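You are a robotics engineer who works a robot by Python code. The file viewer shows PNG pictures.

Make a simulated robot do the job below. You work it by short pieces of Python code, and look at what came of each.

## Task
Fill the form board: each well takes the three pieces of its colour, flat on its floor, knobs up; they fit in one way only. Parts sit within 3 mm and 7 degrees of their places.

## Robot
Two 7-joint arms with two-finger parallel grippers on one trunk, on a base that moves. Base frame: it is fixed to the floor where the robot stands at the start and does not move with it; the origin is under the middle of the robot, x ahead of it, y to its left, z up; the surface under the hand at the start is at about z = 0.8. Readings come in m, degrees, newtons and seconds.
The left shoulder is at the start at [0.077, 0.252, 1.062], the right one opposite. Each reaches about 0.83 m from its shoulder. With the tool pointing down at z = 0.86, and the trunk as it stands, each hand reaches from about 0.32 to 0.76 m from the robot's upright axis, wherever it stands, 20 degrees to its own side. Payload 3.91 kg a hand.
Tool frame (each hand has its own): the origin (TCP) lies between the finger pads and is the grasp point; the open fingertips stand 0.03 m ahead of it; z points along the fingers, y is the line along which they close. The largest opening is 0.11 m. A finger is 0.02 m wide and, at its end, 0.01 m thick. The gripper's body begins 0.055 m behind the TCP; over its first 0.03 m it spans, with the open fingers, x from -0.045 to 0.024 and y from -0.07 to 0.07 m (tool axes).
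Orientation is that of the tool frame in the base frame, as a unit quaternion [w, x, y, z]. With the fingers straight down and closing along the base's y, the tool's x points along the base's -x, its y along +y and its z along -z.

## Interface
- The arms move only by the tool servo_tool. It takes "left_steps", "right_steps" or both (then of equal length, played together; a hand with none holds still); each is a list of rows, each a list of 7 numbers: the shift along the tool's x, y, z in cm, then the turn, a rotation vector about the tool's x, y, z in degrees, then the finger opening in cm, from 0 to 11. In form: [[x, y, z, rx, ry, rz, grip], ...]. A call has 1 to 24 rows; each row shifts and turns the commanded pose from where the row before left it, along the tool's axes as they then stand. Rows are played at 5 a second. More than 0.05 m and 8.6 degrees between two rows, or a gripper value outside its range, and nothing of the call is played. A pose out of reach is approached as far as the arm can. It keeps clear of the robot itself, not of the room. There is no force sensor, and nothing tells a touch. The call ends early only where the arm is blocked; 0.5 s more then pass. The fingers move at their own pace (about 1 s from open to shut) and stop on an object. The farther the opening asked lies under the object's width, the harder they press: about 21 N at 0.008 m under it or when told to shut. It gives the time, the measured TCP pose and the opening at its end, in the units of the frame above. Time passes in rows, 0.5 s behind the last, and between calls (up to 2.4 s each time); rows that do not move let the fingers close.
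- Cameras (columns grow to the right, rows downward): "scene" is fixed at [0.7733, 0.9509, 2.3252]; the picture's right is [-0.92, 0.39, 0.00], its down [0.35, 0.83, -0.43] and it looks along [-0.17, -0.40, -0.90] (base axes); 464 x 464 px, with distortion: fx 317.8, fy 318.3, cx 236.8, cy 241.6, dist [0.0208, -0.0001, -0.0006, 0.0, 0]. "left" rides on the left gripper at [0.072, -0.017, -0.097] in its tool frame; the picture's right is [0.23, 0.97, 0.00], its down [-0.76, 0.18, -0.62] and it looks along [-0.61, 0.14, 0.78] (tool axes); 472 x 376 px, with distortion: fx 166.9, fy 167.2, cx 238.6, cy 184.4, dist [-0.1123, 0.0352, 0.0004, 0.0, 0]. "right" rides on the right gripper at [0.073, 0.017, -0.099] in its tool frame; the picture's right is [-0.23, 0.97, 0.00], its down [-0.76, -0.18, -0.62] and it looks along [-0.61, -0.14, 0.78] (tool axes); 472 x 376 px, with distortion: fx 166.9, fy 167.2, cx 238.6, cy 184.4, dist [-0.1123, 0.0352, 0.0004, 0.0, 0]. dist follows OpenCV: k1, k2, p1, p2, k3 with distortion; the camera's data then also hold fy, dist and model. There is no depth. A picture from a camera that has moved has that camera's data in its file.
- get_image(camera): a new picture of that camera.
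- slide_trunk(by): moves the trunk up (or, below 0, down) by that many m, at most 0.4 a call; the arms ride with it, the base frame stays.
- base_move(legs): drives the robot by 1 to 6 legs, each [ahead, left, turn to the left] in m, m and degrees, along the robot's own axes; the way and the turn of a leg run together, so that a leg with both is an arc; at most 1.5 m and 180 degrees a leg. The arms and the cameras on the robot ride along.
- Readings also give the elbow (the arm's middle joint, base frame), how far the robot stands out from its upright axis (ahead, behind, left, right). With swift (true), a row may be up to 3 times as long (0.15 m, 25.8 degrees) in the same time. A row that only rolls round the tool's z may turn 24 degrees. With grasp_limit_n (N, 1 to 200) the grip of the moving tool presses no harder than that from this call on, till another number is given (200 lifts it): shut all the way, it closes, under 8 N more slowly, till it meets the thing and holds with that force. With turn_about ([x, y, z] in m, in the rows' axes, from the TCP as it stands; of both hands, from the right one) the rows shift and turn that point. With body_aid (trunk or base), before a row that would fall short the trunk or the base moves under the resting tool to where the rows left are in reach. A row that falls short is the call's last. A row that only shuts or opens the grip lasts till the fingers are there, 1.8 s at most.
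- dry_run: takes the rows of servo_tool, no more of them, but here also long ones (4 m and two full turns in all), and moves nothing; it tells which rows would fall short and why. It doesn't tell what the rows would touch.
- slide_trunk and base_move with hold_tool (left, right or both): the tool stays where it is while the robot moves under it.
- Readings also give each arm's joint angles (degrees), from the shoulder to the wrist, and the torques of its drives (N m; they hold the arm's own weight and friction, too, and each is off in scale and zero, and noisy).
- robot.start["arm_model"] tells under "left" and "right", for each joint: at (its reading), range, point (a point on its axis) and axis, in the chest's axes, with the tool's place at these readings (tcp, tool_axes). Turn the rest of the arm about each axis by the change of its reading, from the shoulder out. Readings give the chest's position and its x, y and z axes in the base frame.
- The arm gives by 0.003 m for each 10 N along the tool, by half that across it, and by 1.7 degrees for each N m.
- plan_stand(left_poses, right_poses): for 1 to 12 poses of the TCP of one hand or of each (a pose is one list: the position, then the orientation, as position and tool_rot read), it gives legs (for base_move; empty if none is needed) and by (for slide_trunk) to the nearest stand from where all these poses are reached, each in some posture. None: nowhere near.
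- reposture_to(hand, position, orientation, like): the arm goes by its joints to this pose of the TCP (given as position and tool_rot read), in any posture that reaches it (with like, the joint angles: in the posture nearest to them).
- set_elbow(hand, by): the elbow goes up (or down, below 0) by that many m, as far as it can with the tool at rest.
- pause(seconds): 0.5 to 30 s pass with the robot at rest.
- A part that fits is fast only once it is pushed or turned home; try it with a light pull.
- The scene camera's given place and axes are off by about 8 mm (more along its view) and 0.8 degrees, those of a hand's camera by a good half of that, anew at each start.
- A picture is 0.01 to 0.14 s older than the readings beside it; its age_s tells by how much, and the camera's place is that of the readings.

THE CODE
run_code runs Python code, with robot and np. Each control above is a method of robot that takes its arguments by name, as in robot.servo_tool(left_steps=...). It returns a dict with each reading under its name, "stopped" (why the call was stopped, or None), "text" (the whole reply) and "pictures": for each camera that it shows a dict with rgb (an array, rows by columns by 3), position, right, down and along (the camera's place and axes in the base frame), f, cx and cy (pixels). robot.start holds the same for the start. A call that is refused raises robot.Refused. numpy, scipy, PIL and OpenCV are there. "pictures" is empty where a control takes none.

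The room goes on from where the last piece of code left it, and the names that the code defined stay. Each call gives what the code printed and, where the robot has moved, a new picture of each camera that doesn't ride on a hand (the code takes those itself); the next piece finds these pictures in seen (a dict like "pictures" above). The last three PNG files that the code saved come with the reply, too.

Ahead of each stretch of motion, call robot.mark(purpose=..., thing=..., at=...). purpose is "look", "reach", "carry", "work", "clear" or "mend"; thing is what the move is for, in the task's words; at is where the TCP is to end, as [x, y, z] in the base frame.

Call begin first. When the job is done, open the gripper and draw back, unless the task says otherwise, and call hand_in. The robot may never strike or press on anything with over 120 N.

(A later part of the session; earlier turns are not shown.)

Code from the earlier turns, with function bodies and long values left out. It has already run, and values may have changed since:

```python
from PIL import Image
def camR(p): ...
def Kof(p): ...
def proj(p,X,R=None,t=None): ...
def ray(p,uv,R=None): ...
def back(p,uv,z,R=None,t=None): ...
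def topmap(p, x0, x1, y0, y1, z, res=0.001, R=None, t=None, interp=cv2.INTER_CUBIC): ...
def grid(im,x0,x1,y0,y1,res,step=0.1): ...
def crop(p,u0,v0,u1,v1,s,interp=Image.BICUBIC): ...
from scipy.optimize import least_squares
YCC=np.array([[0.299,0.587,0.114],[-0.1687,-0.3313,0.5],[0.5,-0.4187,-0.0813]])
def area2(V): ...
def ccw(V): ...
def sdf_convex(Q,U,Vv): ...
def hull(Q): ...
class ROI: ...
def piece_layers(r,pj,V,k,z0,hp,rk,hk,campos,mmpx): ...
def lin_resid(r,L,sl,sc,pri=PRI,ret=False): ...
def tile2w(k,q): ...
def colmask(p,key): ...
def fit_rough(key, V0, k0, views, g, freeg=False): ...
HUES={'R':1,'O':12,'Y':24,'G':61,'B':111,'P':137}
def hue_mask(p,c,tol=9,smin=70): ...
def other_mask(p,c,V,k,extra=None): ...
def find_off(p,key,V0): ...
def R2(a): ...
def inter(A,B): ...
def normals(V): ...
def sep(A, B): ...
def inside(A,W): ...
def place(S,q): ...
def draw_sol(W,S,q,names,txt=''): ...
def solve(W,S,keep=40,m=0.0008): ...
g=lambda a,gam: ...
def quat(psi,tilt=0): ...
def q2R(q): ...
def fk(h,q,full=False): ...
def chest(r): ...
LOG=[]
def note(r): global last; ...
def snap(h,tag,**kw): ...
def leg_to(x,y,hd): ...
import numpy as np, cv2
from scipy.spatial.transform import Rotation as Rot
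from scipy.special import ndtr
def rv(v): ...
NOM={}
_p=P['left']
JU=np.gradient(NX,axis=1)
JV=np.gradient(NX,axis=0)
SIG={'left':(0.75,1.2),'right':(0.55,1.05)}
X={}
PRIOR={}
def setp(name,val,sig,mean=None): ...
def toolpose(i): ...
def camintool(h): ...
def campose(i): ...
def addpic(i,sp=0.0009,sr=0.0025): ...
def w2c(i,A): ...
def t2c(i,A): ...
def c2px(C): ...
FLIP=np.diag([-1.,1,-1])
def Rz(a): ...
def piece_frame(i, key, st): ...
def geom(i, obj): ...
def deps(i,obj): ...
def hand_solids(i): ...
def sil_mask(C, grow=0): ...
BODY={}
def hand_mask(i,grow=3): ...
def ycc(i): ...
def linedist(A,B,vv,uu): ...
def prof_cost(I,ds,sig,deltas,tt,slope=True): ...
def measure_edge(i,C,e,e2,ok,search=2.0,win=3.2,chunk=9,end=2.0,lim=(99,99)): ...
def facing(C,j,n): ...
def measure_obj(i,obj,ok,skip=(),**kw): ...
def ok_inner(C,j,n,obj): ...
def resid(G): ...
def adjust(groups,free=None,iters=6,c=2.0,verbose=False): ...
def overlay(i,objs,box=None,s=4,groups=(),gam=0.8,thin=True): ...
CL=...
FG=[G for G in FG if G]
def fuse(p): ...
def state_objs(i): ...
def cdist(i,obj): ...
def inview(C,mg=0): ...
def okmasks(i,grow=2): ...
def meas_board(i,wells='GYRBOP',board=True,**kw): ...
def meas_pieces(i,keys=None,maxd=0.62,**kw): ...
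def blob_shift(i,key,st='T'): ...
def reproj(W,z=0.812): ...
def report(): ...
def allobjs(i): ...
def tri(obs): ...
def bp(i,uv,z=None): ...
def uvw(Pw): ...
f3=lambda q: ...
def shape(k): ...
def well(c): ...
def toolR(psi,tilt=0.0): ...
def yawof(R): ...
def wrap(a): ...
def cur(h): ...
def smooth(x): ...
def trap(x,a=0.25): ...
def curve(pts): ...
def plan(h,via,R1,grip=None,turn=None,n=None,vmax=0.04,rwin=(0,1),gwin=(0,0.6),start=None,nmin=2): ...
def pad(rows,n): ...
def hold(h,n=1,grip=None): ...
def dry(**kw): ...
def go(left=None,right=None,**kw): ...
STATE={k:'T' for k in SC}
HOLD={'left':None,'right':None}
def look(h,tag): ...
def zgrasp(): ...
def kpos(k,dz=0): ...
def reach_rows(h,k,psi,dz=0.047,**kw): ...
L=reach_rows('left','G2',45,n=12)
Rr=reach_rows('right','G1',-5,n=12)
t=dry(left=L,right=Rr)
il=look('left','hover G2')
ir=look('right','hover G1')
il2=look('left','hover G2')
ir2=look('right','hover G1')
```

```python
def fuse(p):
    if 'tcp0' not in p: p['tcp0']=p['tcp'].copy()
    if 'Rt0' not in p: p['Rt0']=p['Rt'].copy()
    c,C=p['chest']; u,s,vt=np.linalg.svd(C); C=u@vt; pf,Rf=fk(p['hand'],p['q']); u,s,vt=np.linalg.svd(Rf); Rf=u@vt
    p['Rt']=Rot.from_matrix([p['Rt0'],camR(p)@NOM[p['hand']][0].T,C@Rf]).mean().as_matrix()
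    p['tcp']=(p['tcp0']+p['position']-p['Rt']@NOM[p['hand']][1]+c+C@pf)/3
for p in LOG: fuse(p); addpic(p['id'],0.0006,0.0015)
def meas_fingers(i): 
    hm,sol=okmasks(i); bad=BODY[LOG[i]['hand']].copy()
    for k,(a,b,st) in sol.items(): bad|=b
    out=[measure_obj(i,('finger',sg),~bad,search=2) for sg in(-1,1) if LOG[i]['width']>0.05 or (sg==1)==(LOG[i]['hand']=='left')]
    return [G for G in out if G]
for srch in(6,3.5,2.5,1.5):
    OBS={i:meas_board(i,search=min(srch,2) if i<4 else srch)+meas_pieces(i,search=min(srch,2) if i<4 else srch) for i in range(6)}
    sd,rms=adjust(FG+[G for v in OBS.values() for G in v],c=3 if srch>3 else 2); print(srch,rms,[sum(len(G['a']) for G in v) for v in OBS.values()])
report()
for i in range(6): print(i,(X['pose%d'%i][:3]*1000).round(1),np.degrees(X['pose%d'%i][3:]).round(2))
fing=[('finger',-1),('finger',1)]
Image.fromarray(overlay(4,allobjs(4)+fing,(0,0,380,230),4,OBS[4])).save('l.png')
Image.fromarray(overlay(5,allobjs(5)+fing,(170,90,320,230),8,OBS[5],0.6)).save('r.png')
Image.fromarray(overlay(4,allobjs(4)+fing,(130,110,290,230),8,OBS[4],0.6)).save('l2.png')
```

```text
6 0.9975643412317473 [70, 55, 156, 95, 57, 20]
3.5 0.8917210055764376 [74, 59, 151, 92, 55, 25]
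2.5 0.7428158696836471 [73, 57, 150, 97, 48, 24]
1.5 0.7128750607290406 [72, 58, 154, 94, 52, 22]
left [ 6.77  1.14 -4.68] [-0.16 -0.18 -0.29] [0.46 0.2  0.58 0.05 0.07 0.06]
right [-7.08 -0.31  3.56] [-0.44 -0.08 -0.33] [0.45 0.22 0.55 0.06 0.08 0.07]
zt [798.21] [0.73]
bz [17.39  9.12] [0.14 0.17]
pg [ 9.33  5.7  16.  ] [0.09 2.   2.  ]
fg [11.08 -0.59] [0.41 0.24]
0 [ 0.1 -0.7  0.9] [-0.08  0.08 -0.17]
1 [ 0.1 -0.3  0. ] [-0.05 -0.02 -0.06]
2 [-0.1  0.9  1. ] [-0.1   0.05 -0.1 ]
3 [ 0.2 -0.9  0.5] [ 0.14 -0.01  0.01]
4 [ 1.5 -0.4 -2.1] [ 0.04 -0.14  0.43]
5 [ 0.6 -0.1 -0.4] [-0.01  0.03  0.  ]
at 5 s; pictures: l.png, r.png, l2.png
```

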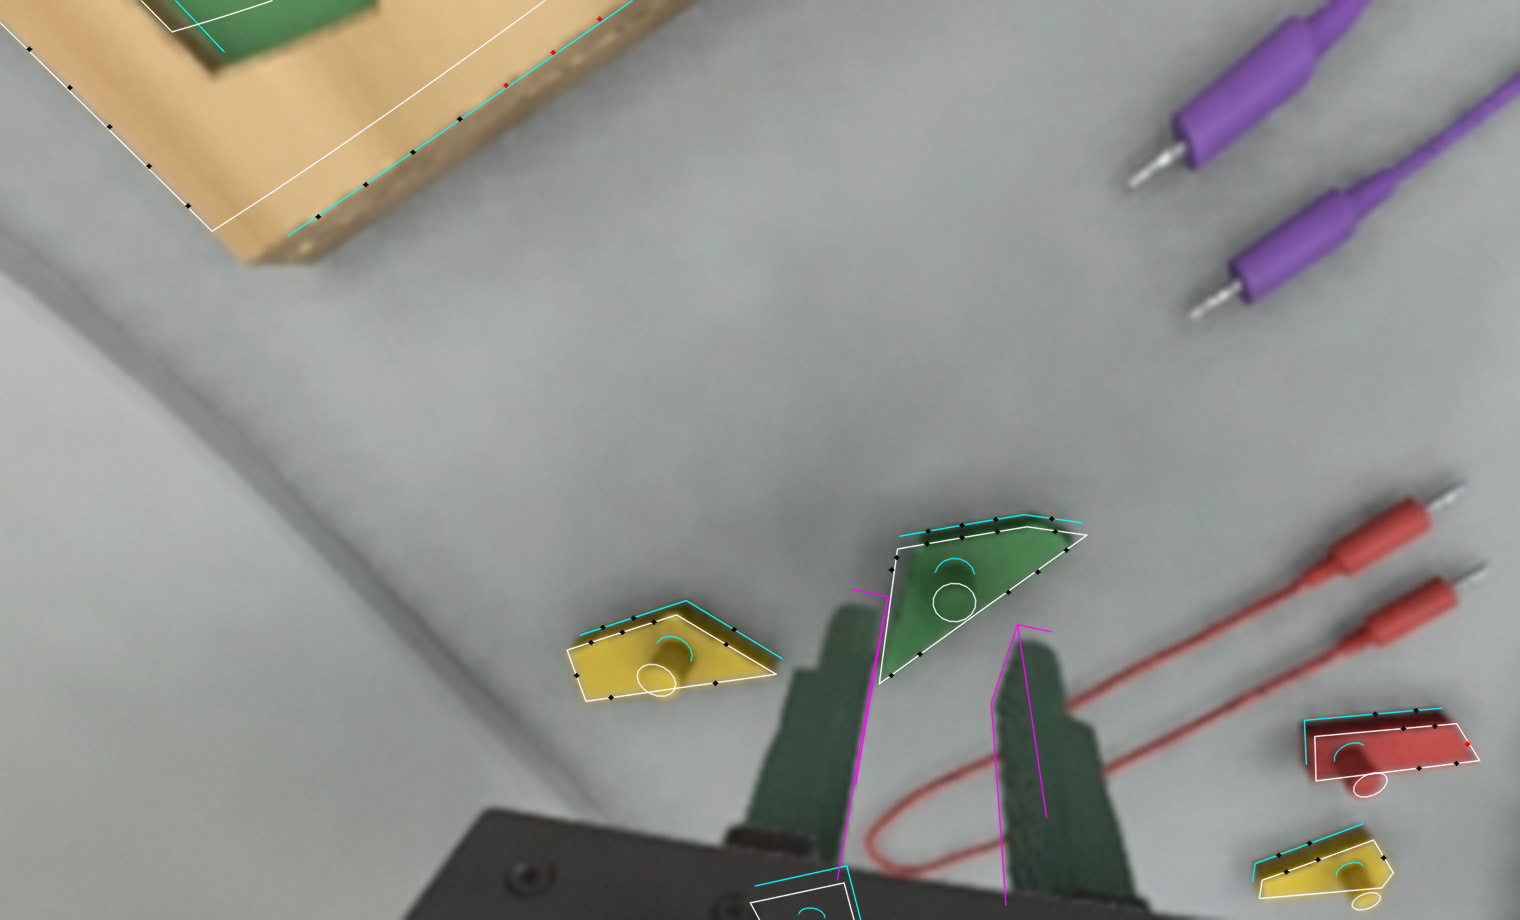

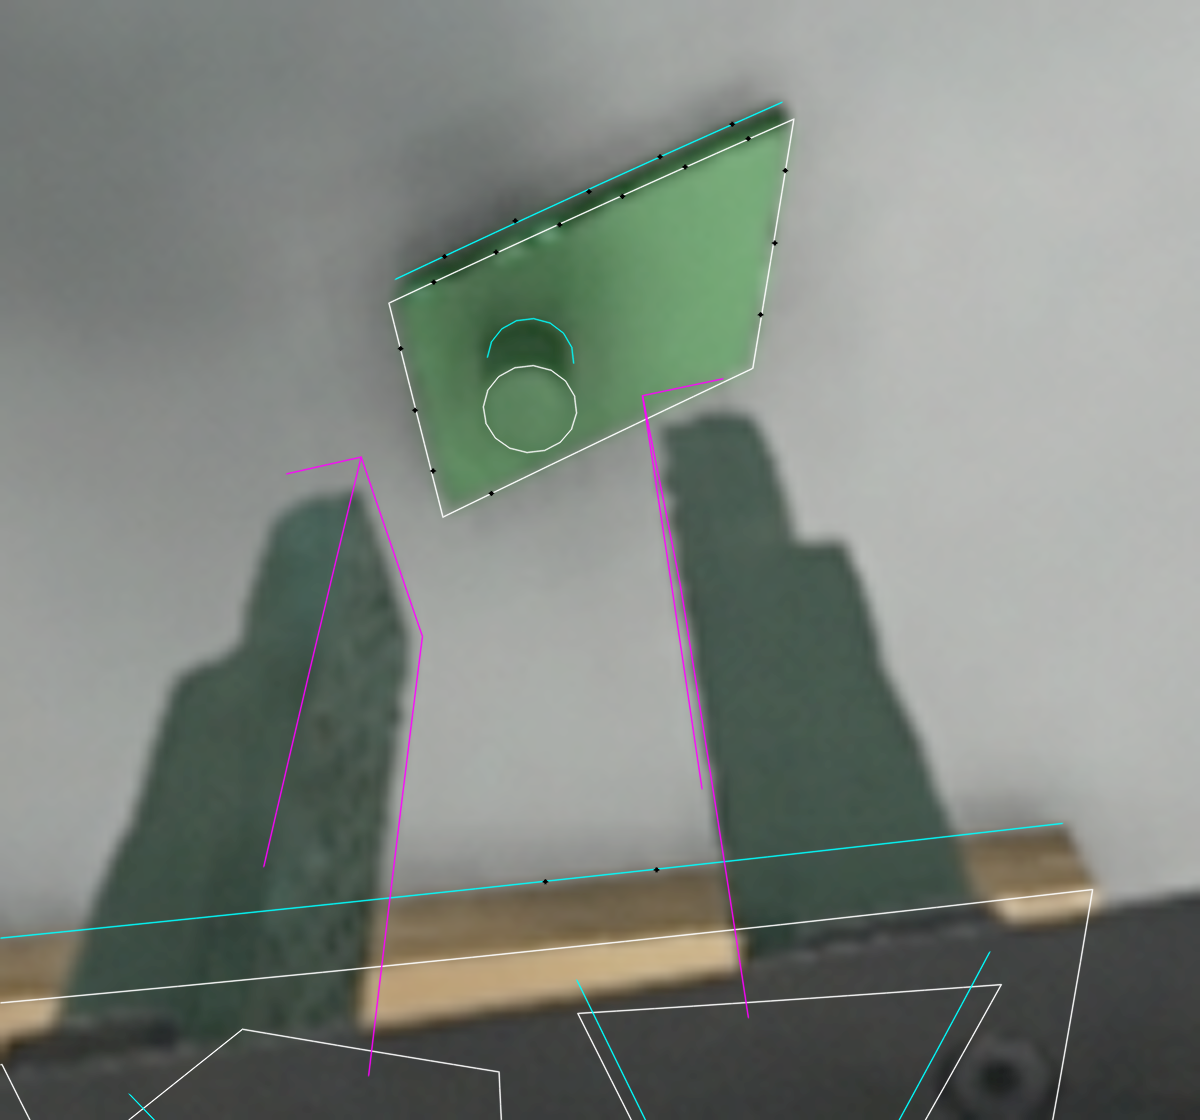

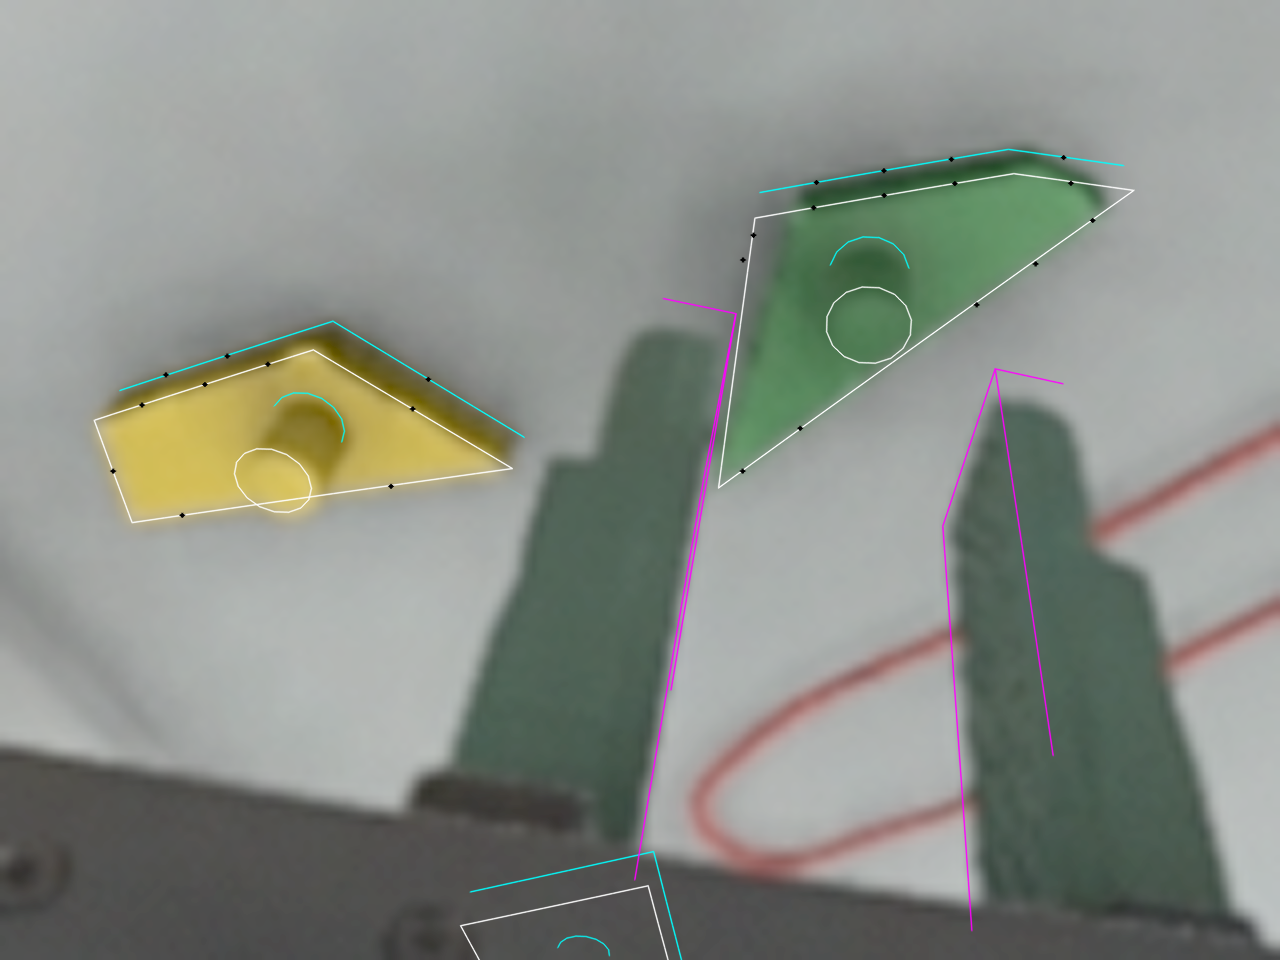

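```python
def ptobs(i,obj,uv,sd=0.7,j=None,ring=0):
    uv=np.array(uv,float)
    if j is None:
        C=geom(i,obj); n=len(C)//2; j=ring*n+np.linalg.norm(c2px(C[ring*n:ring*n+n])-uv,axis=1).argmin()
    return dict(fn=lambda:(c2px(geom(i,obj)[j])-uv)/sd,deps=deps(i,obj))
fz=lambda q,s,o=(0,0):(np.array(q,float)+0.5)/s-0.5+o
setp('fg',[0.0098,0.001],[0.0005,0.0015])
PT=[ptobs(4,('board',),fz((247,263),4),j=0),ptobs(4,('board',),fz((315,263),4),j=4),ptobs(4,('well','G'),fz((217,78),4)),ptobs(4,('well','G'),fz((380,8),4))]
PT+=[ptobs(4,('piece','G2','T'),fz(q,8,(130,110))) for q in[(795,215),(1030,170),(1100,207),(725,483)]]
PT+=[ptobs(4,('piece','Y1','T'),fz(q,8,(130,110))) for q in[(100,418),(315,348),(512,465),(135,522)]]
FP=[ptobs(4,('finger',1),fz((1000,400),8,(130,110)),0.5,0),ptobs(4,('finger',1),fz((955,545),8,(130,110)),0.5,1),ptobs(4,('finger',-1),fz((715,340),8,(130,110)),0.5,0),
    ptobs(5,('finger',-1),fz((355,492),8,(170,90)),0.5,0),ptobs(5,('finger',-1),fz((407,645),8,(170,90)),0.5,1),ptobs(5,('finger',1),fz((663,425),8,(170,90)),0.5,0)]
for i,h in((0,'left'),(1,'right')):
    for sg in(-1,1): FP.append(ptobs(i,('finger',sg),fz(CL[h][sg][0],6,(105,120)),0.5,0))
base=[G for i in(0,1,2,3,5) for G in OBS[i]]
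sd,rms=adjust(FG+FP+PT+base,iters=8,c=4); print(rms); report()
for i in range(6): print(i,(X['pose%d'%i][:3]*1000).round(1),np.degrees(X['pose%d'%i][3:]).round(2))
print([resid(G).round(1).tolist() for G in PT+FP])
for srch in(2.5,2,1.5):
    OBS={i:meas_board(i,search=srch)+meas_pieces(i,search=srch) for i in range(6)}
    FG=[G for i in range(6) for G in meas_fingers(i)]
    sd,rms=adjust(FG+FP+[G for v in OBS.values() for G in v]); print(srch,rms,[sum(len(G['a']) for G in v) for v in OBS.values()])
report()
for i in range(6): print(i,(X['pose%d'%i][:3]*1000).round(1),np.degrees(X['pose%d'%i][3:]).round(2))
Image.fromarray(overlay(4,allobjs(4)+fing,(0,0,380,230),4,OBS[4]+FG)).save('l.png')
Image.fromarray(overlay(5,allobjs(5)+fing,(170,90,320,230),8,OBS[5]+FG,0.6)).save('r.png')
Image.fromarray(overlay(4,allobjs(4)+fing,(130,110,290,230),8,OBS[4]+FG,0.6)).save('l2.png')
```

```text
0.7688246066112101
left [10.51  0.92 -8.01] [-0.14 -0.16 -0.22] [0.38 0.21 0.52 0.05 0.07 0.06]
right [-3.58  0.55  0.83] [-0.28 -0.18 -0.25] [0.33 0.22 0.5  0.06 0.08 0.07]
zt [799.51] [0.68]
bz [17.48  9.16] [0.13 0.16]
pg [ 9.47  5.7  16.  ] [0.11 2.   2.  ]
fg [9.58 0.77] [0.1  0.21]
0 [0.1 0.5 0.5] [-0.05  0.04 -0.02]
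1 [ 0.3 -0.2 -0.1] [-0.    0.    0.03]
2 [0.7 0.9 0.4] [-0.12 -0.03  0.06]
3 [ 0.8 -0.8  0.3] [-0.11 -0.02  0.04]
4 [ 0.8 -0.6  0. ] [-0.03 -0.03  0.07]
5 [ 1.2 -0.9 -1.1] [-0.02  0.07 -0.  ]
[[0.1, 1.0], [-0.5, 1.0], [-0.0, 0.0], [-0.2, 0.1], [-1.0, -0.6], [-0.2, -1.3], [1.3, -0.3], [-1.4, -0.3], [-0.4, -0.2], [-0.2, -0.7], [0.5, 0.2], [-0.3, 0.2], [-1.6, -0.9], [-1.3, -4.4], [1.5, -0.1], [1.6, -0.7], [1.6, -1.8], [-1.3, 0.1], [-0.2, 1.4], [-0.0, -0.5], [0.1, -1.5], [0.1, -0.9]]
2.5 0.7310303933461957 [73, 56, 155, 99, 63, 22]
2 0.6687211925779332 [74, 60, 160, 95, 60, 22]
1.5 0.651808380018275 [73, 58, 159, 95, 65, 21]
left [10.48  1.02 -7.9 ] [-0.13 -0.16 -0.19] [0.19 0.17 0.22 0.04 0.07 0.06]
right [-3.62  0.6   0.94] [-0.28 -0.2  -0.22] [0.21 0.17 0.22 0.05 0.08 0.06]
zt [799.47] [0.47]
bz [17.66  8.77] [0.1  0.14]
pg [ 9.76  5.7  16.  ] [0.08 2.   2.  ]
fg [9.56 0.72] [0.09 0.06]
0 [0.3 0.3 0.4] [-0.03  0.01 -0.01]
1 [ 0.1 -0.1 -0. ] [0.   0.01 0.06]
2 [0.7 0.9 0.6] [-0.09 -0.03  0.08]
3 [ 0.6 -0.8  0.4] [-0.08 -0.03  0.05]
4 [ 1.1 -0.8 -0.5] [-0.07 -0.02  0.07]
5 [ 1.1 -0.8 -0.9] [ 0.01  0.04 -0.02]
at 5 s; pictures: l.png, r.png, l2.png
```

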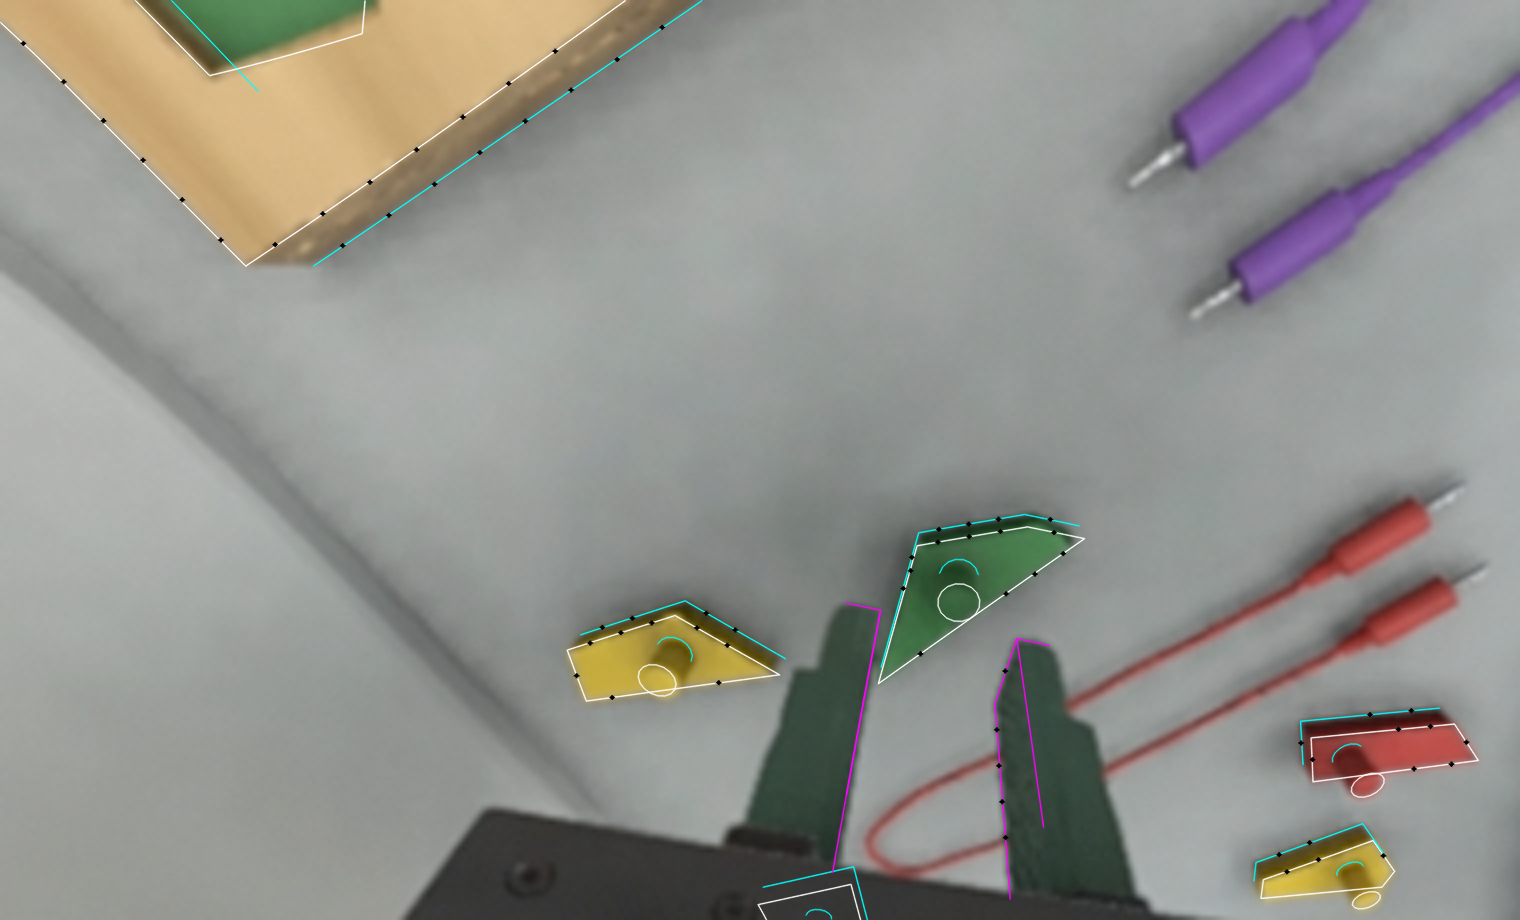

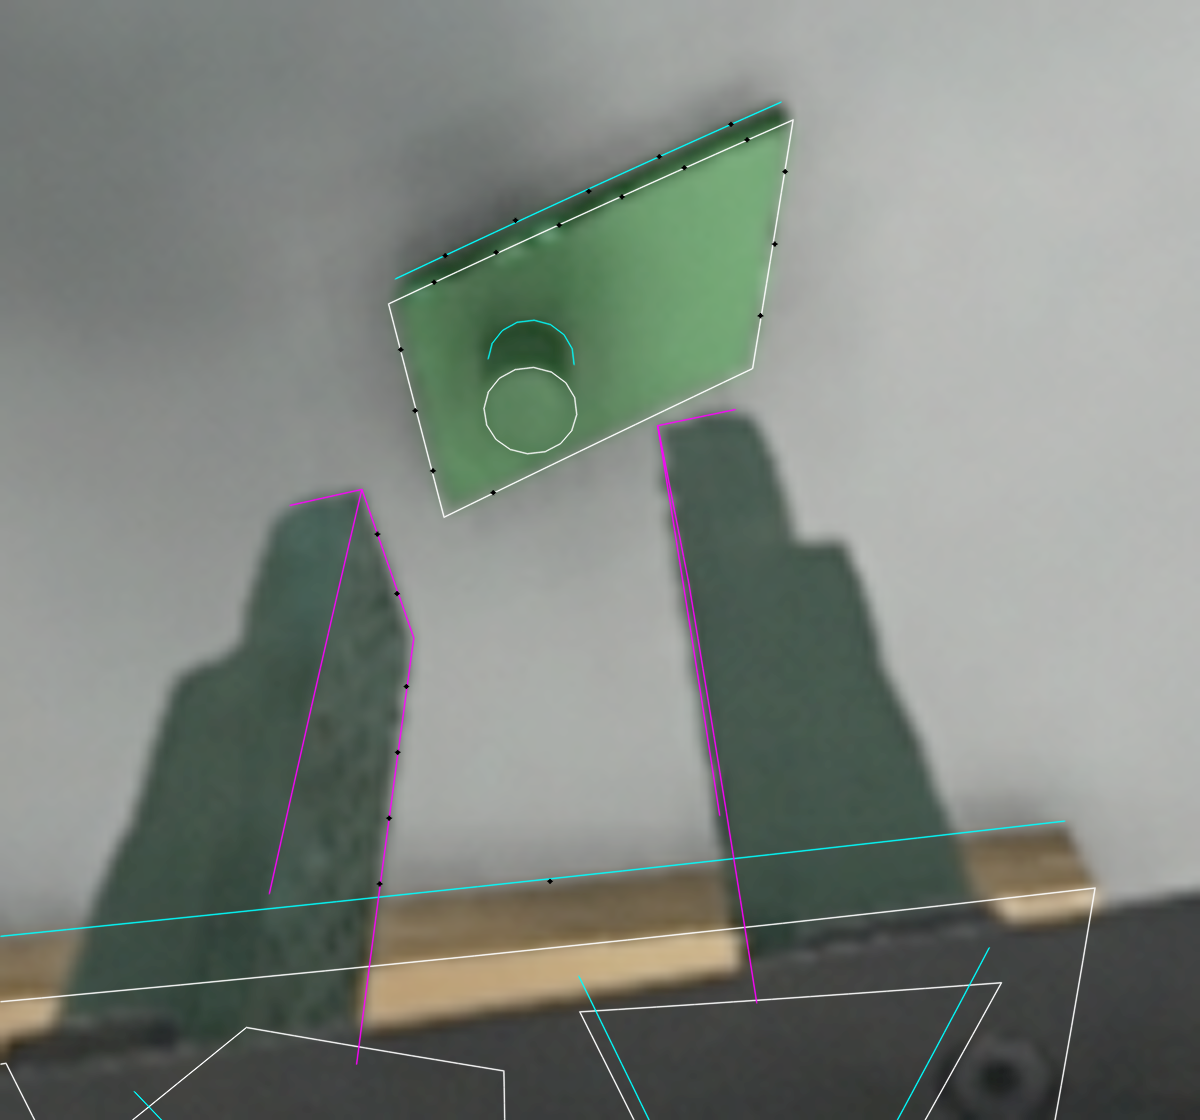

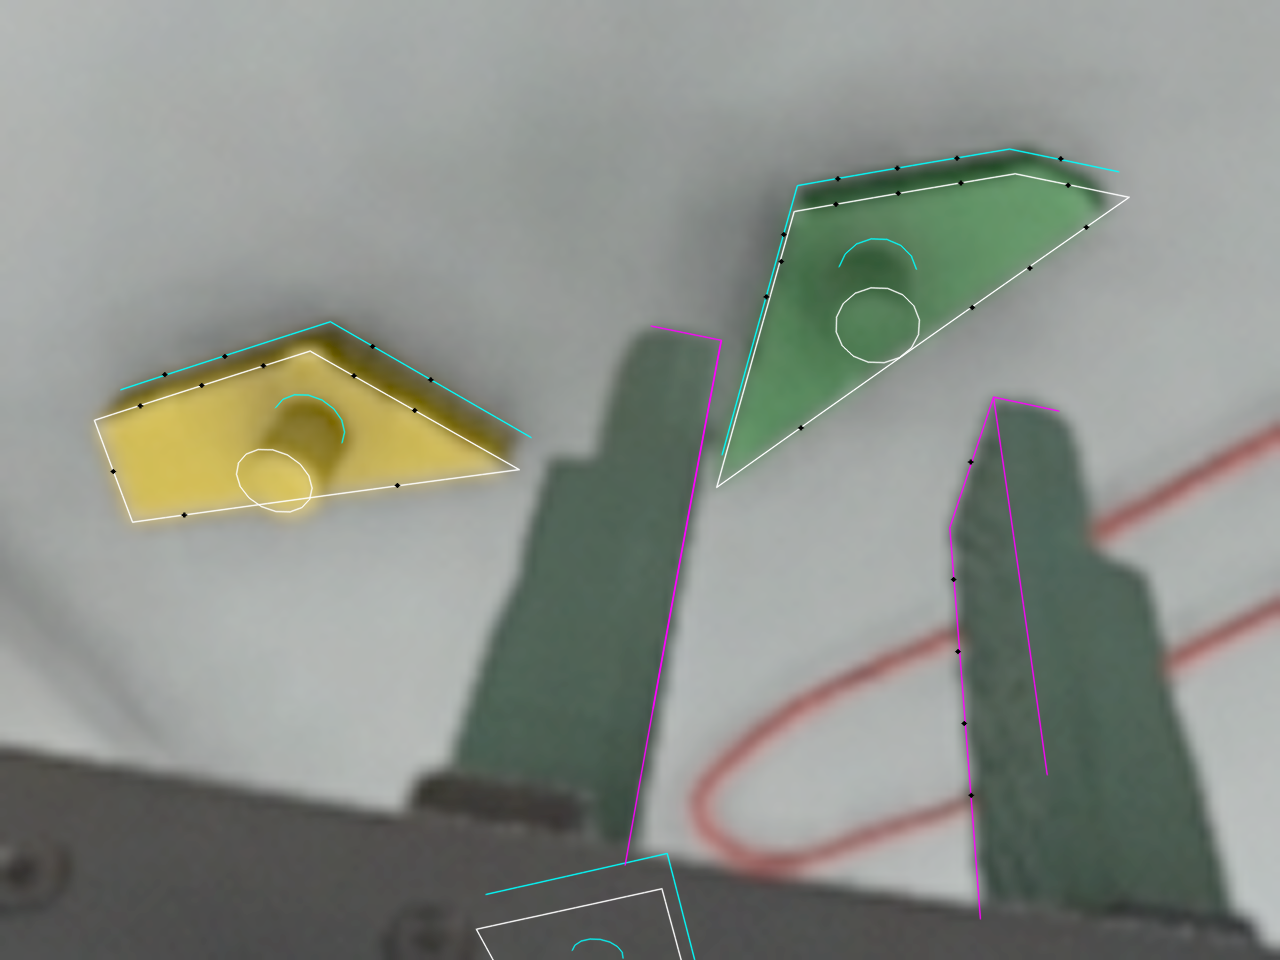

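```python
src5=r'''
def prof_cost(I,ds,mov,sig,deltas,tt,slope=True,ret=False):
    out=[]
    for dl in deltas:
        c=0; cos=[]; dd=[d-dl*m for d,m in zip(ds,mov)]
        for ch,s,wt in((slice(0,1),sig[0],1.0),(slice(1,3),sig[1],2.0)):
            cols=[np.ones(len(I)),tt]+[ndtr(d/s) for d in dd]
            pri=[0,0.05]+[1e-3]*len(ds)
            A=np.stack(cols,1)
            if slope:
                A=np.c_[A,np.maximum(dd[-1]-0.5,0)/4,np.minimum(dd[0]+0.5,0)/4]; pri+=[0.35,0.35]
            Pm=np.diag(np.array(pri)**2)
            if len(ds)==2: Pm[2:4,2:4]+=0.002*np.array([[1,-1],[-1,1]])
            y=I[:,ch]; b=A.T@y; co=np.linalg.solve(A.T@A+Pm+1e-9*np.eye(len(Pm)),b); c+=wt*((y*y).sum()-(co*b).sum()); cos.append(co)
        out.append(c)
    if ret:
        co=np.concatenate(cos,1); return co[0],co[0]+co[2:2+len(ds)].sum(0)
    return np.array(out)
def hue_ok(y,c):
    rgb=np.clip(np.linalg.solve(YCC,y),0,255).astype(np.float32)/255
    h,s,v=cv2.cvtColor(rgb[None,None],cv2.COLOR_RGB2HSV)[0,0]
    return abs((h/2-HUES[c]+90)%180-90)<14 and s>0.25
def measure_edge(i,C,e,e2,ok,search=2.0,win=3.0,chunk=9,end=1.5,col=None,second=False):
    A,B=C[e[0]],C[e[1]]
    if min(A[2],B[2])<0.02 or max(np.abs(A[:2]/A[2]).max(),np.abs(B[:2]/B[2]).max())>2.6:
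        ts=np.linspace(0,1,200); Q=A+(B-A)*ts[:,None]; g=(Q[:,2]>0.02)&(np.abs(Q[:,:2]).max(1)<2.2*Q[:,2])
        if g.sum()<5: return []
        A0,B0=Q[g][0],Q[g][-1]
    else: A0,B0=A,B
    a,b=A0/A0[2],B0/B0[2]; q=c2px(a+(b-a)*np.linspace(0,1,60)[:,None])
    s=np.r_[0,np.cumsum(np.linalg.norm(np.diff(q,axis=0),axis=1))]; L=s[-1]
    if L<2*end+2.5: return []
    n=max(1 if L<2*end+5.5 else 2,int(round((L-2*end)/chunk))); cl=(L-2*end)/n; I=ycc(i); out=[]; sig=SIG[LOG[i]['hand']]
    for k in range(n):
        sm=end+(k+0.5)*cl; f=lambda x:np.array([np.interp(x,s,q[:,0]),np.interp(x,s,q[:,1])])
        c=f(sm); t=f(sm+1)-f(sm-1); t/=np.linalg.norm(t)
        if not(3<c[0]<468 and 3<c[1]<372): continue
        r=int(cl/2+win+search+7); uu,vv=np.meshgrid(np.arange(max(0,int(c[0])-r),min(472,int(c[0])+r+1)),np.arange(max(0,int(c[1])-r),min(376,int(c[1])+r+1)))
        uu=uu.ravel(); vv=vv.ravel(); tt=(uu-c[0])*t[0]+(vv-c[1])*t[1]; g=np.abs(tt)<=cl/2; uu,vv,tt=uu[g],vv[g],tt[g]
        d=linedist(A,B,vv,uu); ds=[d]; mov=[1]
        nrm=np.array([-t[1],t[0]]); nrm*=np.sign(np.sum(d*((uu-c[0])*nrm[0]+(vv-c[1])*nrm[1])))
        w=win+max(0,search-1.5); gap=0
        if e2 is not None:
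            d2=linedist(C[e2[0]],C[e2[1]],vv,uu); near=np.abs(d)<1.5; gap=np.mean((d-d2)[near]) if near.any() else 0
            if second and abs(gap)<=3: continue
        if e2 is not None and 0.25<abs(gap)<w+2.5:
            m2=1 if (abs(gap)<=3 or search>2) else 0
            ds,mov=([d,d2],[1,m2]) if gap>0 else ([d2,d],[m2,1]); g=(ds[0]>-w)&(ds[1]<w)
        else: g=np.abs(d)<w
        core=g&(np.abs(d)<1.8)
        if core.sum()<6 or ok[vv[core],uu[core]].mean()<0.6: continue
        g&=ok[vv,uu]
        if (ds[0][g]<-1.3).sum()<2 or (ds[-1][g]>1.3).sum()<2: continue
        Ig=I[vv[g],uu[g]].astype(float); dg=[x[g] for x in ds]; t0=tt[g&core].mean() if (g&core).any() else 0; tg=(tt[g]-t0)/cl
        dl=np.arange(-search,search+0.01,0.5); cs=prof_cost(Ig,dg,mov,sig,dl,tg,search<=2); j=cs.argmin()
        if j==0 or j==len(dl)-1: continue
        dl=dl[j]+np.array([-0.25,0,0.25]); cs=prof_cost(Ig,dg,mov,sig,dl,tg,search<=2); cur=(cs[0]+cs[2]-2*cs[1])/0.0625
        if cur<=0: continue
        de=dl[1]-np.clip((cs[2]-cs[0])/0.5/cur,-0.4,0.4); var=max(cs[1]/(3*g.sum()),2.0); sd=np.sqrt(2*var/cur*4+0.1**2*9/max(cl,4))
        if sd>0.8: continue
        if col is not None and not any(hue_ok(y,col) for y in prof_cost(Ig,dg,mov,sig,[de],tg,False,True)): continue
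        m=f(sm+t0)+nrm*de; x=ray(_p,m[None],np.eye(3))[0]; vi,ui=int(round(m[1])),int(round(m[0])); vi=min(max(vi,0),375); ui=min(max(ui,0),471)
        out.append((e[0],e[1],x,JU[vi,ui],JV[vi,ui],sd,m,de))
    return out
def pack(i,obj,out):
    if not out: return None
    return dict(i=i,obj=obj,a=np.array([o[0] for o in out]),b=np.array([o[1] for o in out]),x=np.array([o[2] for o in out]),
        ju=np.array([o[3] for o in out]),jv=np.array([o[4] for o in out]),sd=np.array([o[5] for o in out]),m=np.array([o[6] for o in out]))
def measure_obj(i,obj,ok,skip=(),**kw):
    C=geom(i,obj); n=len(C)//2; out=[]
    if obj[0]=='finger':
        for e in((0,1),(1,2)): out+=measure_edge(i,C,e,None,ok,**kw)
        return pack(i,obj,out)
    if obj[0]=='piece': kw={'chunk':6,'col':obj[1][0],**kw}
    S=sil_mask(C[:n],1) if obj[0]=='well' else None
    for j in range(n):
        if j in skip: continue
        top=(j,(j+1)%n); bot=(n+j,n+(j+1)%n); vis=facing(C,j,n)^(obj[0]=='well'); o=ok&ok_inner(C,j,n,obj)
        if vis:
            out+=measure_edge(i,C,top,bot,o,**kw)
            out+=measure_edge(i,C,bot,top,o if S is None else o&cv2.dilate(S.astype(np.uint8),np.ones((3,3),np.uint8)).astype(bool),second=True,**kw)
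        else: out+=measure_edge(i,C,top,None,o,**kw)
    return pack(i,obj,out)
def hand_solids(i):
    w=LOG[i]['width']/2+X['fg'][1]; out=[]; hw=X['fg'][0]
    for sg in(-1,1):
        a=[[x,sg*(w+y),z] for x in(-hw,hw) for y,z in((0,0.03),(0.0085,0.03),(0.0095,0.003),(0,-0.06))]
        b=[[x,sg*(w+y),z] for x in(-hw,hw) for y,z in((0,0.0),(0.0145,0.0),(0.0145,-0.06),(0,-0.06))]
        out+=[t2c(i,np.array(a)),t2c(i,np.array(b))]
    return out
def okmasks(i,grow=1):
    hm=hand_mask(i,2); sol={}
    for k,st in state_objs(i):
        C=geom(i,('piece',k,st))
        if inview(C,60): sol[k]=(sil_mask(C,grow+2),sil_mask(geom(i,('knob',k,st)),grow+1),st)
    return hm,sol
def fit_knob(i,key,st,size=False):
    p=LOG[i]; R,t=piece_frame(i,key,st); V=shape(key); hp,rk,hk=X['pg']; pj=lambda A:c2px(A@R.T+t)
    K=geom(i,('knob',key,st)); m=sil_mask(K,5); hm=hand_mask(i,2)
    if not inview(K,-10) or (sil_mask(K,1)&hm).any(): return None
    vv,uu=np.nonzero(m); r=ROI(p,uu.min()-2,vv.min()-2,uu.max()+3,vv.max()+3,3,m&~hm); mmpx=1000*np.linalg.norm(t)/167; sig=SIG[p['hand']]
    def f(x):
        a,b=(rk+x[2]/1000,hk+x[3]/1000) if size else (rk,hk)
        return np.r_[lin_resid(r,piece_layers(r,pj,V,x[:2]/1000,0,hp,a,b,None,mmpx),sig[0]*0.85,sig[1]),x*0.5]
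    N=4 if size else 2
    st0=min(([a,b]+[0]*(N-2) for a in(-2,0,2) for b in(-2,0,2)),key=lambda x:np.sum(f(np.array(x,float))**2))
    s=least_squares(f,np.array(st0,float),lambda x:np.stack([(f(x+0.1*e)-f(x-0.1*e))/0.2 for e in np.eye(N)],1),max_nfev=12,ftol=1e-4)
    if size: return s.x[:2].round(2),round(rk*1000+s.x[2],2),round(hk*1000+s.x[3],2),round(np.sqrt(2*s.cost/3/r.w.sum()),2)
    return dict(i=i,obj=('knob',key,st),pt=pj(np.r_[s.x/1000,hp+hk/2]),sd=0.3)
'''
open('balib3.py','w').write(src5); exec(src5)
for i,k in[(4,'G2'),(4,'Y1'),(4,'R1'),(5,'G1'),(2,'G1'),(3,'G2'),(3,'Y1'),(2,'R3'),(2,'O1')]: print(i,k,fit_knob(i,k,'T',True))
for srch in(2,1.5,1.5):
    OBS={i:meas_board(i,search=srch)+meas_pieces(i,search=srch) for i in range(6)}
    FG=[G for i in range(6) for G in meas_fingers(i)]
    sd,rms=adjust(FG+FP+[G for v in OBS.values() for G in v]); print(srch,rms,[sum(len(G['a']) for G in v) for v in OBS.values()])
report()
def withmask(i,box,s,groups,gam=0.8,objs=None):
    im=overlay(i,allobjs(i) if objs is None else objs,box,s,groups,gam)
    m=cv2.resize(hand_mask(i,0)[box[1]:box[3],box[0]:box[2]].astype(np.uint8),None,fx=s,fy=s,interpolation=cv2.INTER_NEAREST)
    cs,_=cv2.findContours(m,cv2.RETR_LIST,cv2.CHAIN_APPROX_NONE); cv2.drawContours(im,cs,-1,(255,255,0),1); return im
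Image.fromarray(withmask(5,(170,90,320,230),8,OBS[5]+FG,1)).save('r.png')
Image.fromarray(withmask(4,(130,110,290,230),8,OBS[4]+FG,1)).save('l2.png')
```

```text
4 G2 (array([ 1.48, -0.37]), np.float64(4.97), np.float64(14.02), np.float64(2.09))
4 Y1 (array([-0.22,  1.02]), np.float64(6.0), np.float64(15.63), np.float64(4.36))
4 R1 (array([ 0.64, -0.17]), np.float64(5.63), np.float64(16.0), np.float64(2.33))
5 G1 (array([-2.03,  0.09]), np.float64(5.2), np.float64(19.26), np.float64(2.13))
2 G1 (array([-0.05, -0.92]), np.float64(6.1), np.float64(15.6), np.float64(1.92))
3 G2 (array([1.35, 0.51]), np.float64(5.71), np.float64(15.38), np.float64(2.63))
3 Y1 (array([-0.99,  0.73]), np.float64(5.94), np.float64(16.46), np.float64(3.25))
2 R3 (array([0.62, 0.62]), np.float64(5.83), np.float64(13.75), np.float64(2.62))
2 O1 (array([ 2.65, -0.81]), np.float64(7.07), np.float64(16.31), np.float64(5.74))
2 0.6635409641363267 [97, 89, 202, 116, 92, 30]
1.5 0.6386485235112385 [97, 87, 193, 113, 93, 30]
1.5 0.6347074498986451 [99, 87, 192, 111, 94, 29]
left [10.31  1.03 -7.92] [-0.14 -0.1  -0.19] [0.19 0.16 0.22 0.04 0.06 0.05]
right [-3.88  0.68  0.92] [-0.27 -0.1  -0.19] [0.2  0.17 0.22 0.05 0.08 0.06]
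zt [799.79] [0.46]
bz [17.2  10.08] [0.12 0.25]
pg [ 9.51  5.7  16.  ] [0.09 2.   2.  ]
fg [9.58 0.69] [0.09 0.06]
at 5 s; pictures: r.png, l2.png
```

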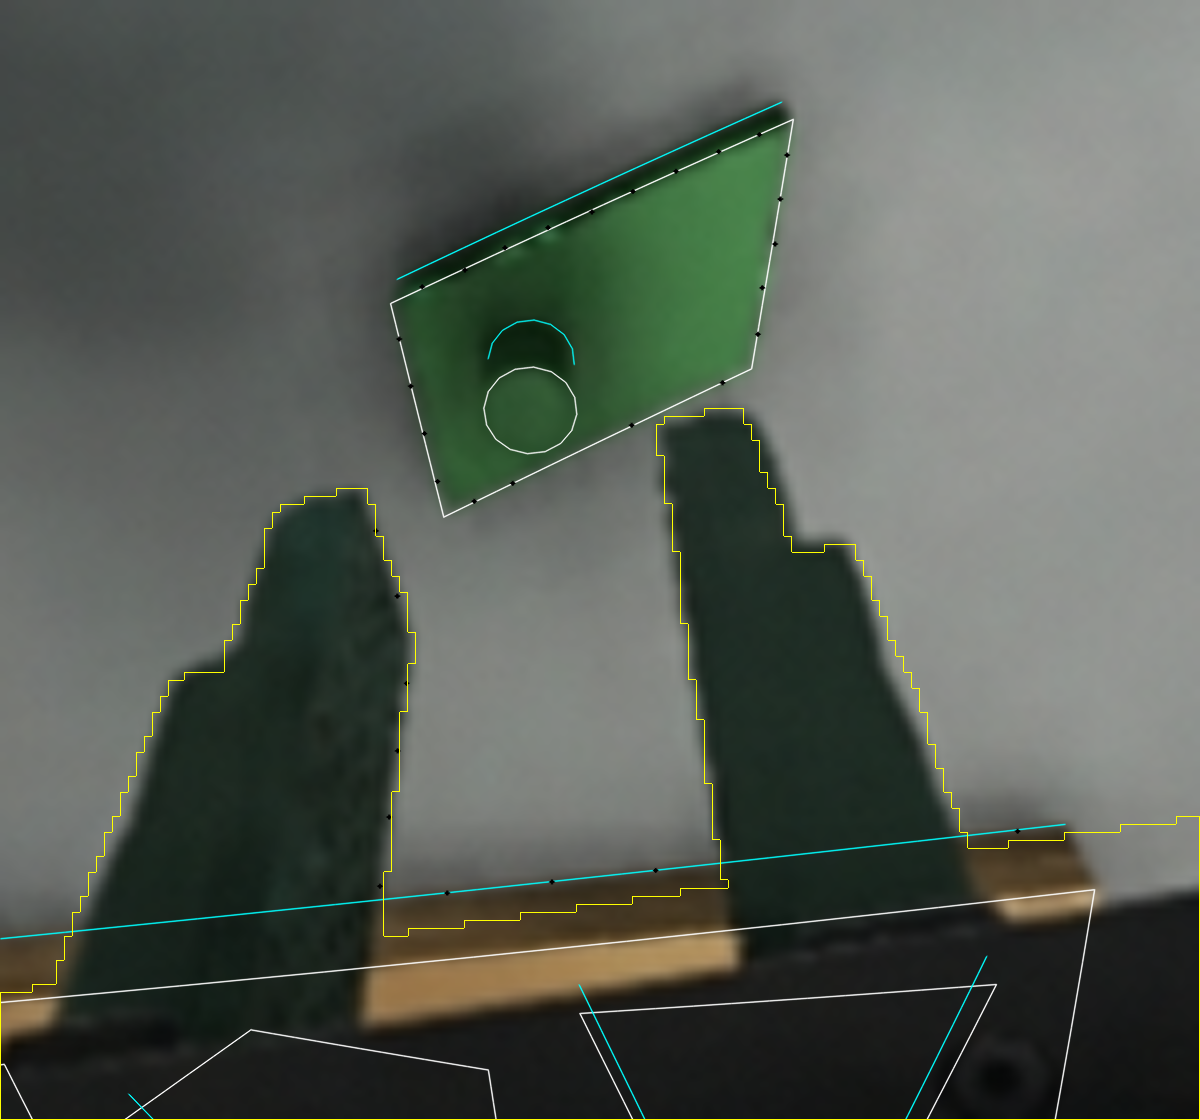

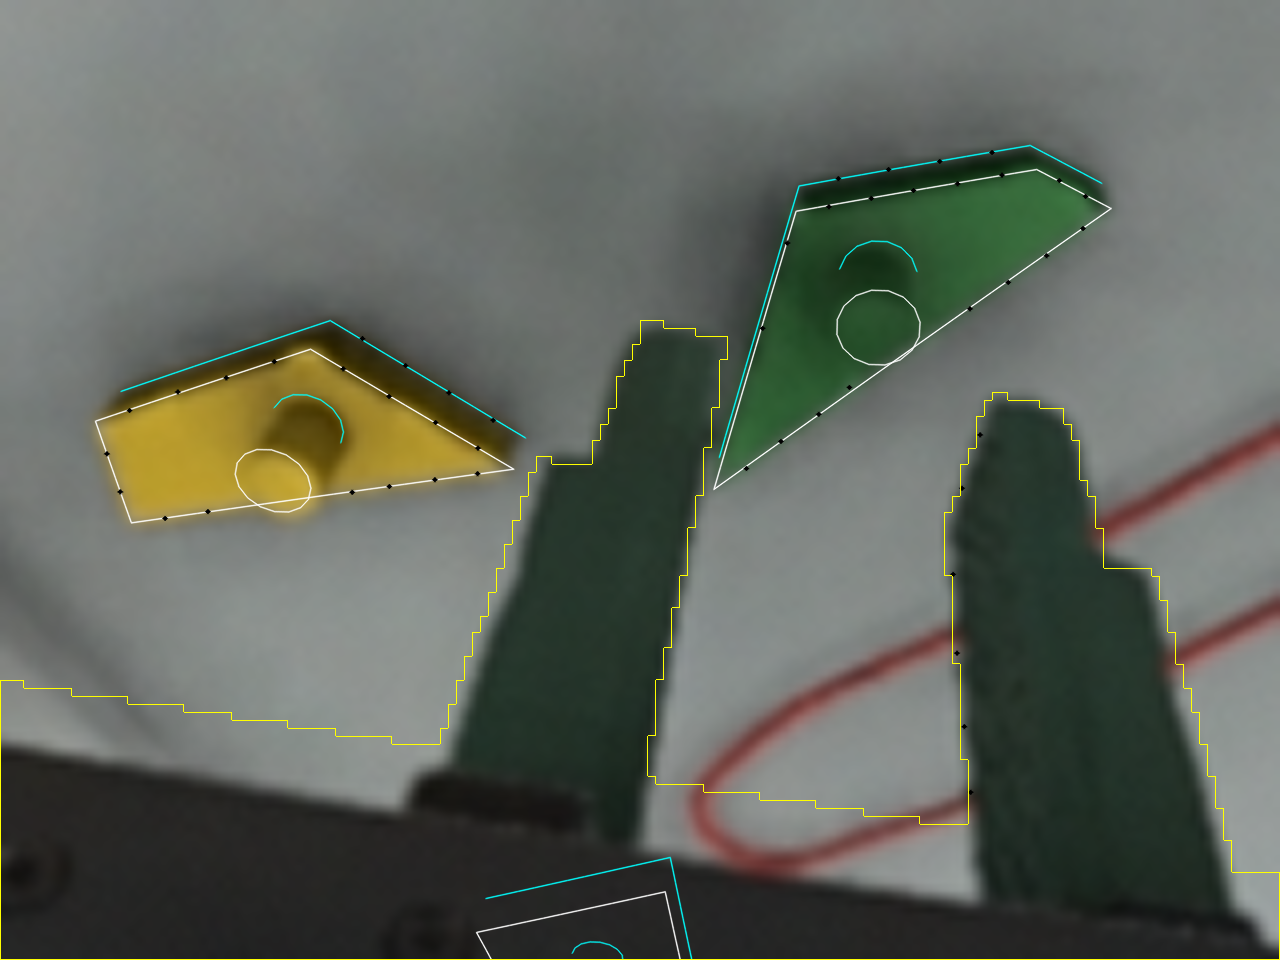

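```python
X['pg'][1]=0.0058; PRIOR['pg'][0][1]=0.0058; PRIOR['pg'][1][1:]=0.0001
KN={}
def meas_knobs(i,keys=None,maxd=0.5):
    out=[fit_knob(i,k,st) for k,st in state_objs(i) if st=='T' and (keys is None or k in keys) and cdist(i,('knob',k,st))<maxd]
    return [G for G in out if G]
for i in range(6): KN[i]=meas_knobs(i)
def everything(): return FG+FP+[G for v in OBS.values() for G in v]+[G for v in KN.values() for G in v]
sd,rms=adjust(everything(),iters=4); print(rms,X['TG1'],X['TG2'],sd['TG1'],sd['TG2'])
def down_rows(h,k):
    R0,p0=cur(h); e=kpos(k); print(h,'correction',((e-p0)*1000).round(1))
    rows=plan(h,[e+[0,0,0.02],e],toolR(yawof(R0)),grip=2.4,n=5,gwin=(0,1))
    return np.r_[rows,hold(h,1,0.0)]
robot.mark(purpose='reach',thing='green pieces',at=kpos('G1').round(3).tolist())
go(left=down_rows('left','G2'),right=down_rows('right','G1'))
def grasped(h,k):
    HOLD[h]=k; STATE[k]='H'; i=look(h,'grasp '+k); R,t=toolpose(i); v=X['T'+k]
    Rp=R.T@Rz(v[2]); tp=R.T@(np.r_[v[:2],X['zt'][0]]-t); M=FLIP@Rp; tp[1]=0
    setp('H'+k,[*tp,np.arctan2(M[1,0],M[0,0]),0,0],[0.003,0.0007,0.002,0.1,0.006,0.012]); return i
il=grasped('left','G2'); ir=grasped('right','G1'); print(X['HG2'],X['HG1'])
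Image.fromarray(overlay(il,allobjs(il),(130,70,340,230),7)).save('l.png')
Image.fromarray(overlay(ir,allobjs(ir),(130,70,340,230),7)).save('r.png')
```

```text
0.6239698687639949 [ 4.59880936e-01 -6.63957366e-02  2.20777525e-09] [ 6.87353439e-01  1.15926742e-01 -2.70599230e-09] [3.49875229e-04 3.60099312e-04 9.99999950e-06] [4.75128252e-04 4.21815205e-04 9.99999946e-06]
left correction [ -0.9   2.2 -44.1]
right correction [ -0.4  -1.  -43.2]
left rows 6 t 6.5 pos [0.6872, 0.1168, 0.8423] yaw 44.7 w 0.0108 q [-18.9, 135.1, 31.6, 111.9, 108.0, -55.8, 112.8] elbow [0.563, 0.3445, 1.1994] chest [0.1856, -0.0205, 1.0744]
right rows 6 t 6.5 pos [0.4607, -0.0672, 0.8431] yaw -5.0 w 0.0104 q [128.1, 2.9, -100.2, 113.9, -88.6, 78.5, -85.2] elbow [0.4282, -0.3656, 1.0924] chest [0.1856, -0.0205, 1.0744]
["left joints allow a turn about the tool's z of: [280.0, -60.0]", "right joints allow a turn about the tool's z of: [260.0, -80.0]"]
[ 4.06735373e-05  0.00000000e+00  4.28605139e-02 -7.80290502e-01
  0.00000000e+00  0.00000000e+00] [0.00065566 0.         0.04309083 0.08969726 0.         0.        ]
at 7 s; pictures: scene, l.png, r.png
```

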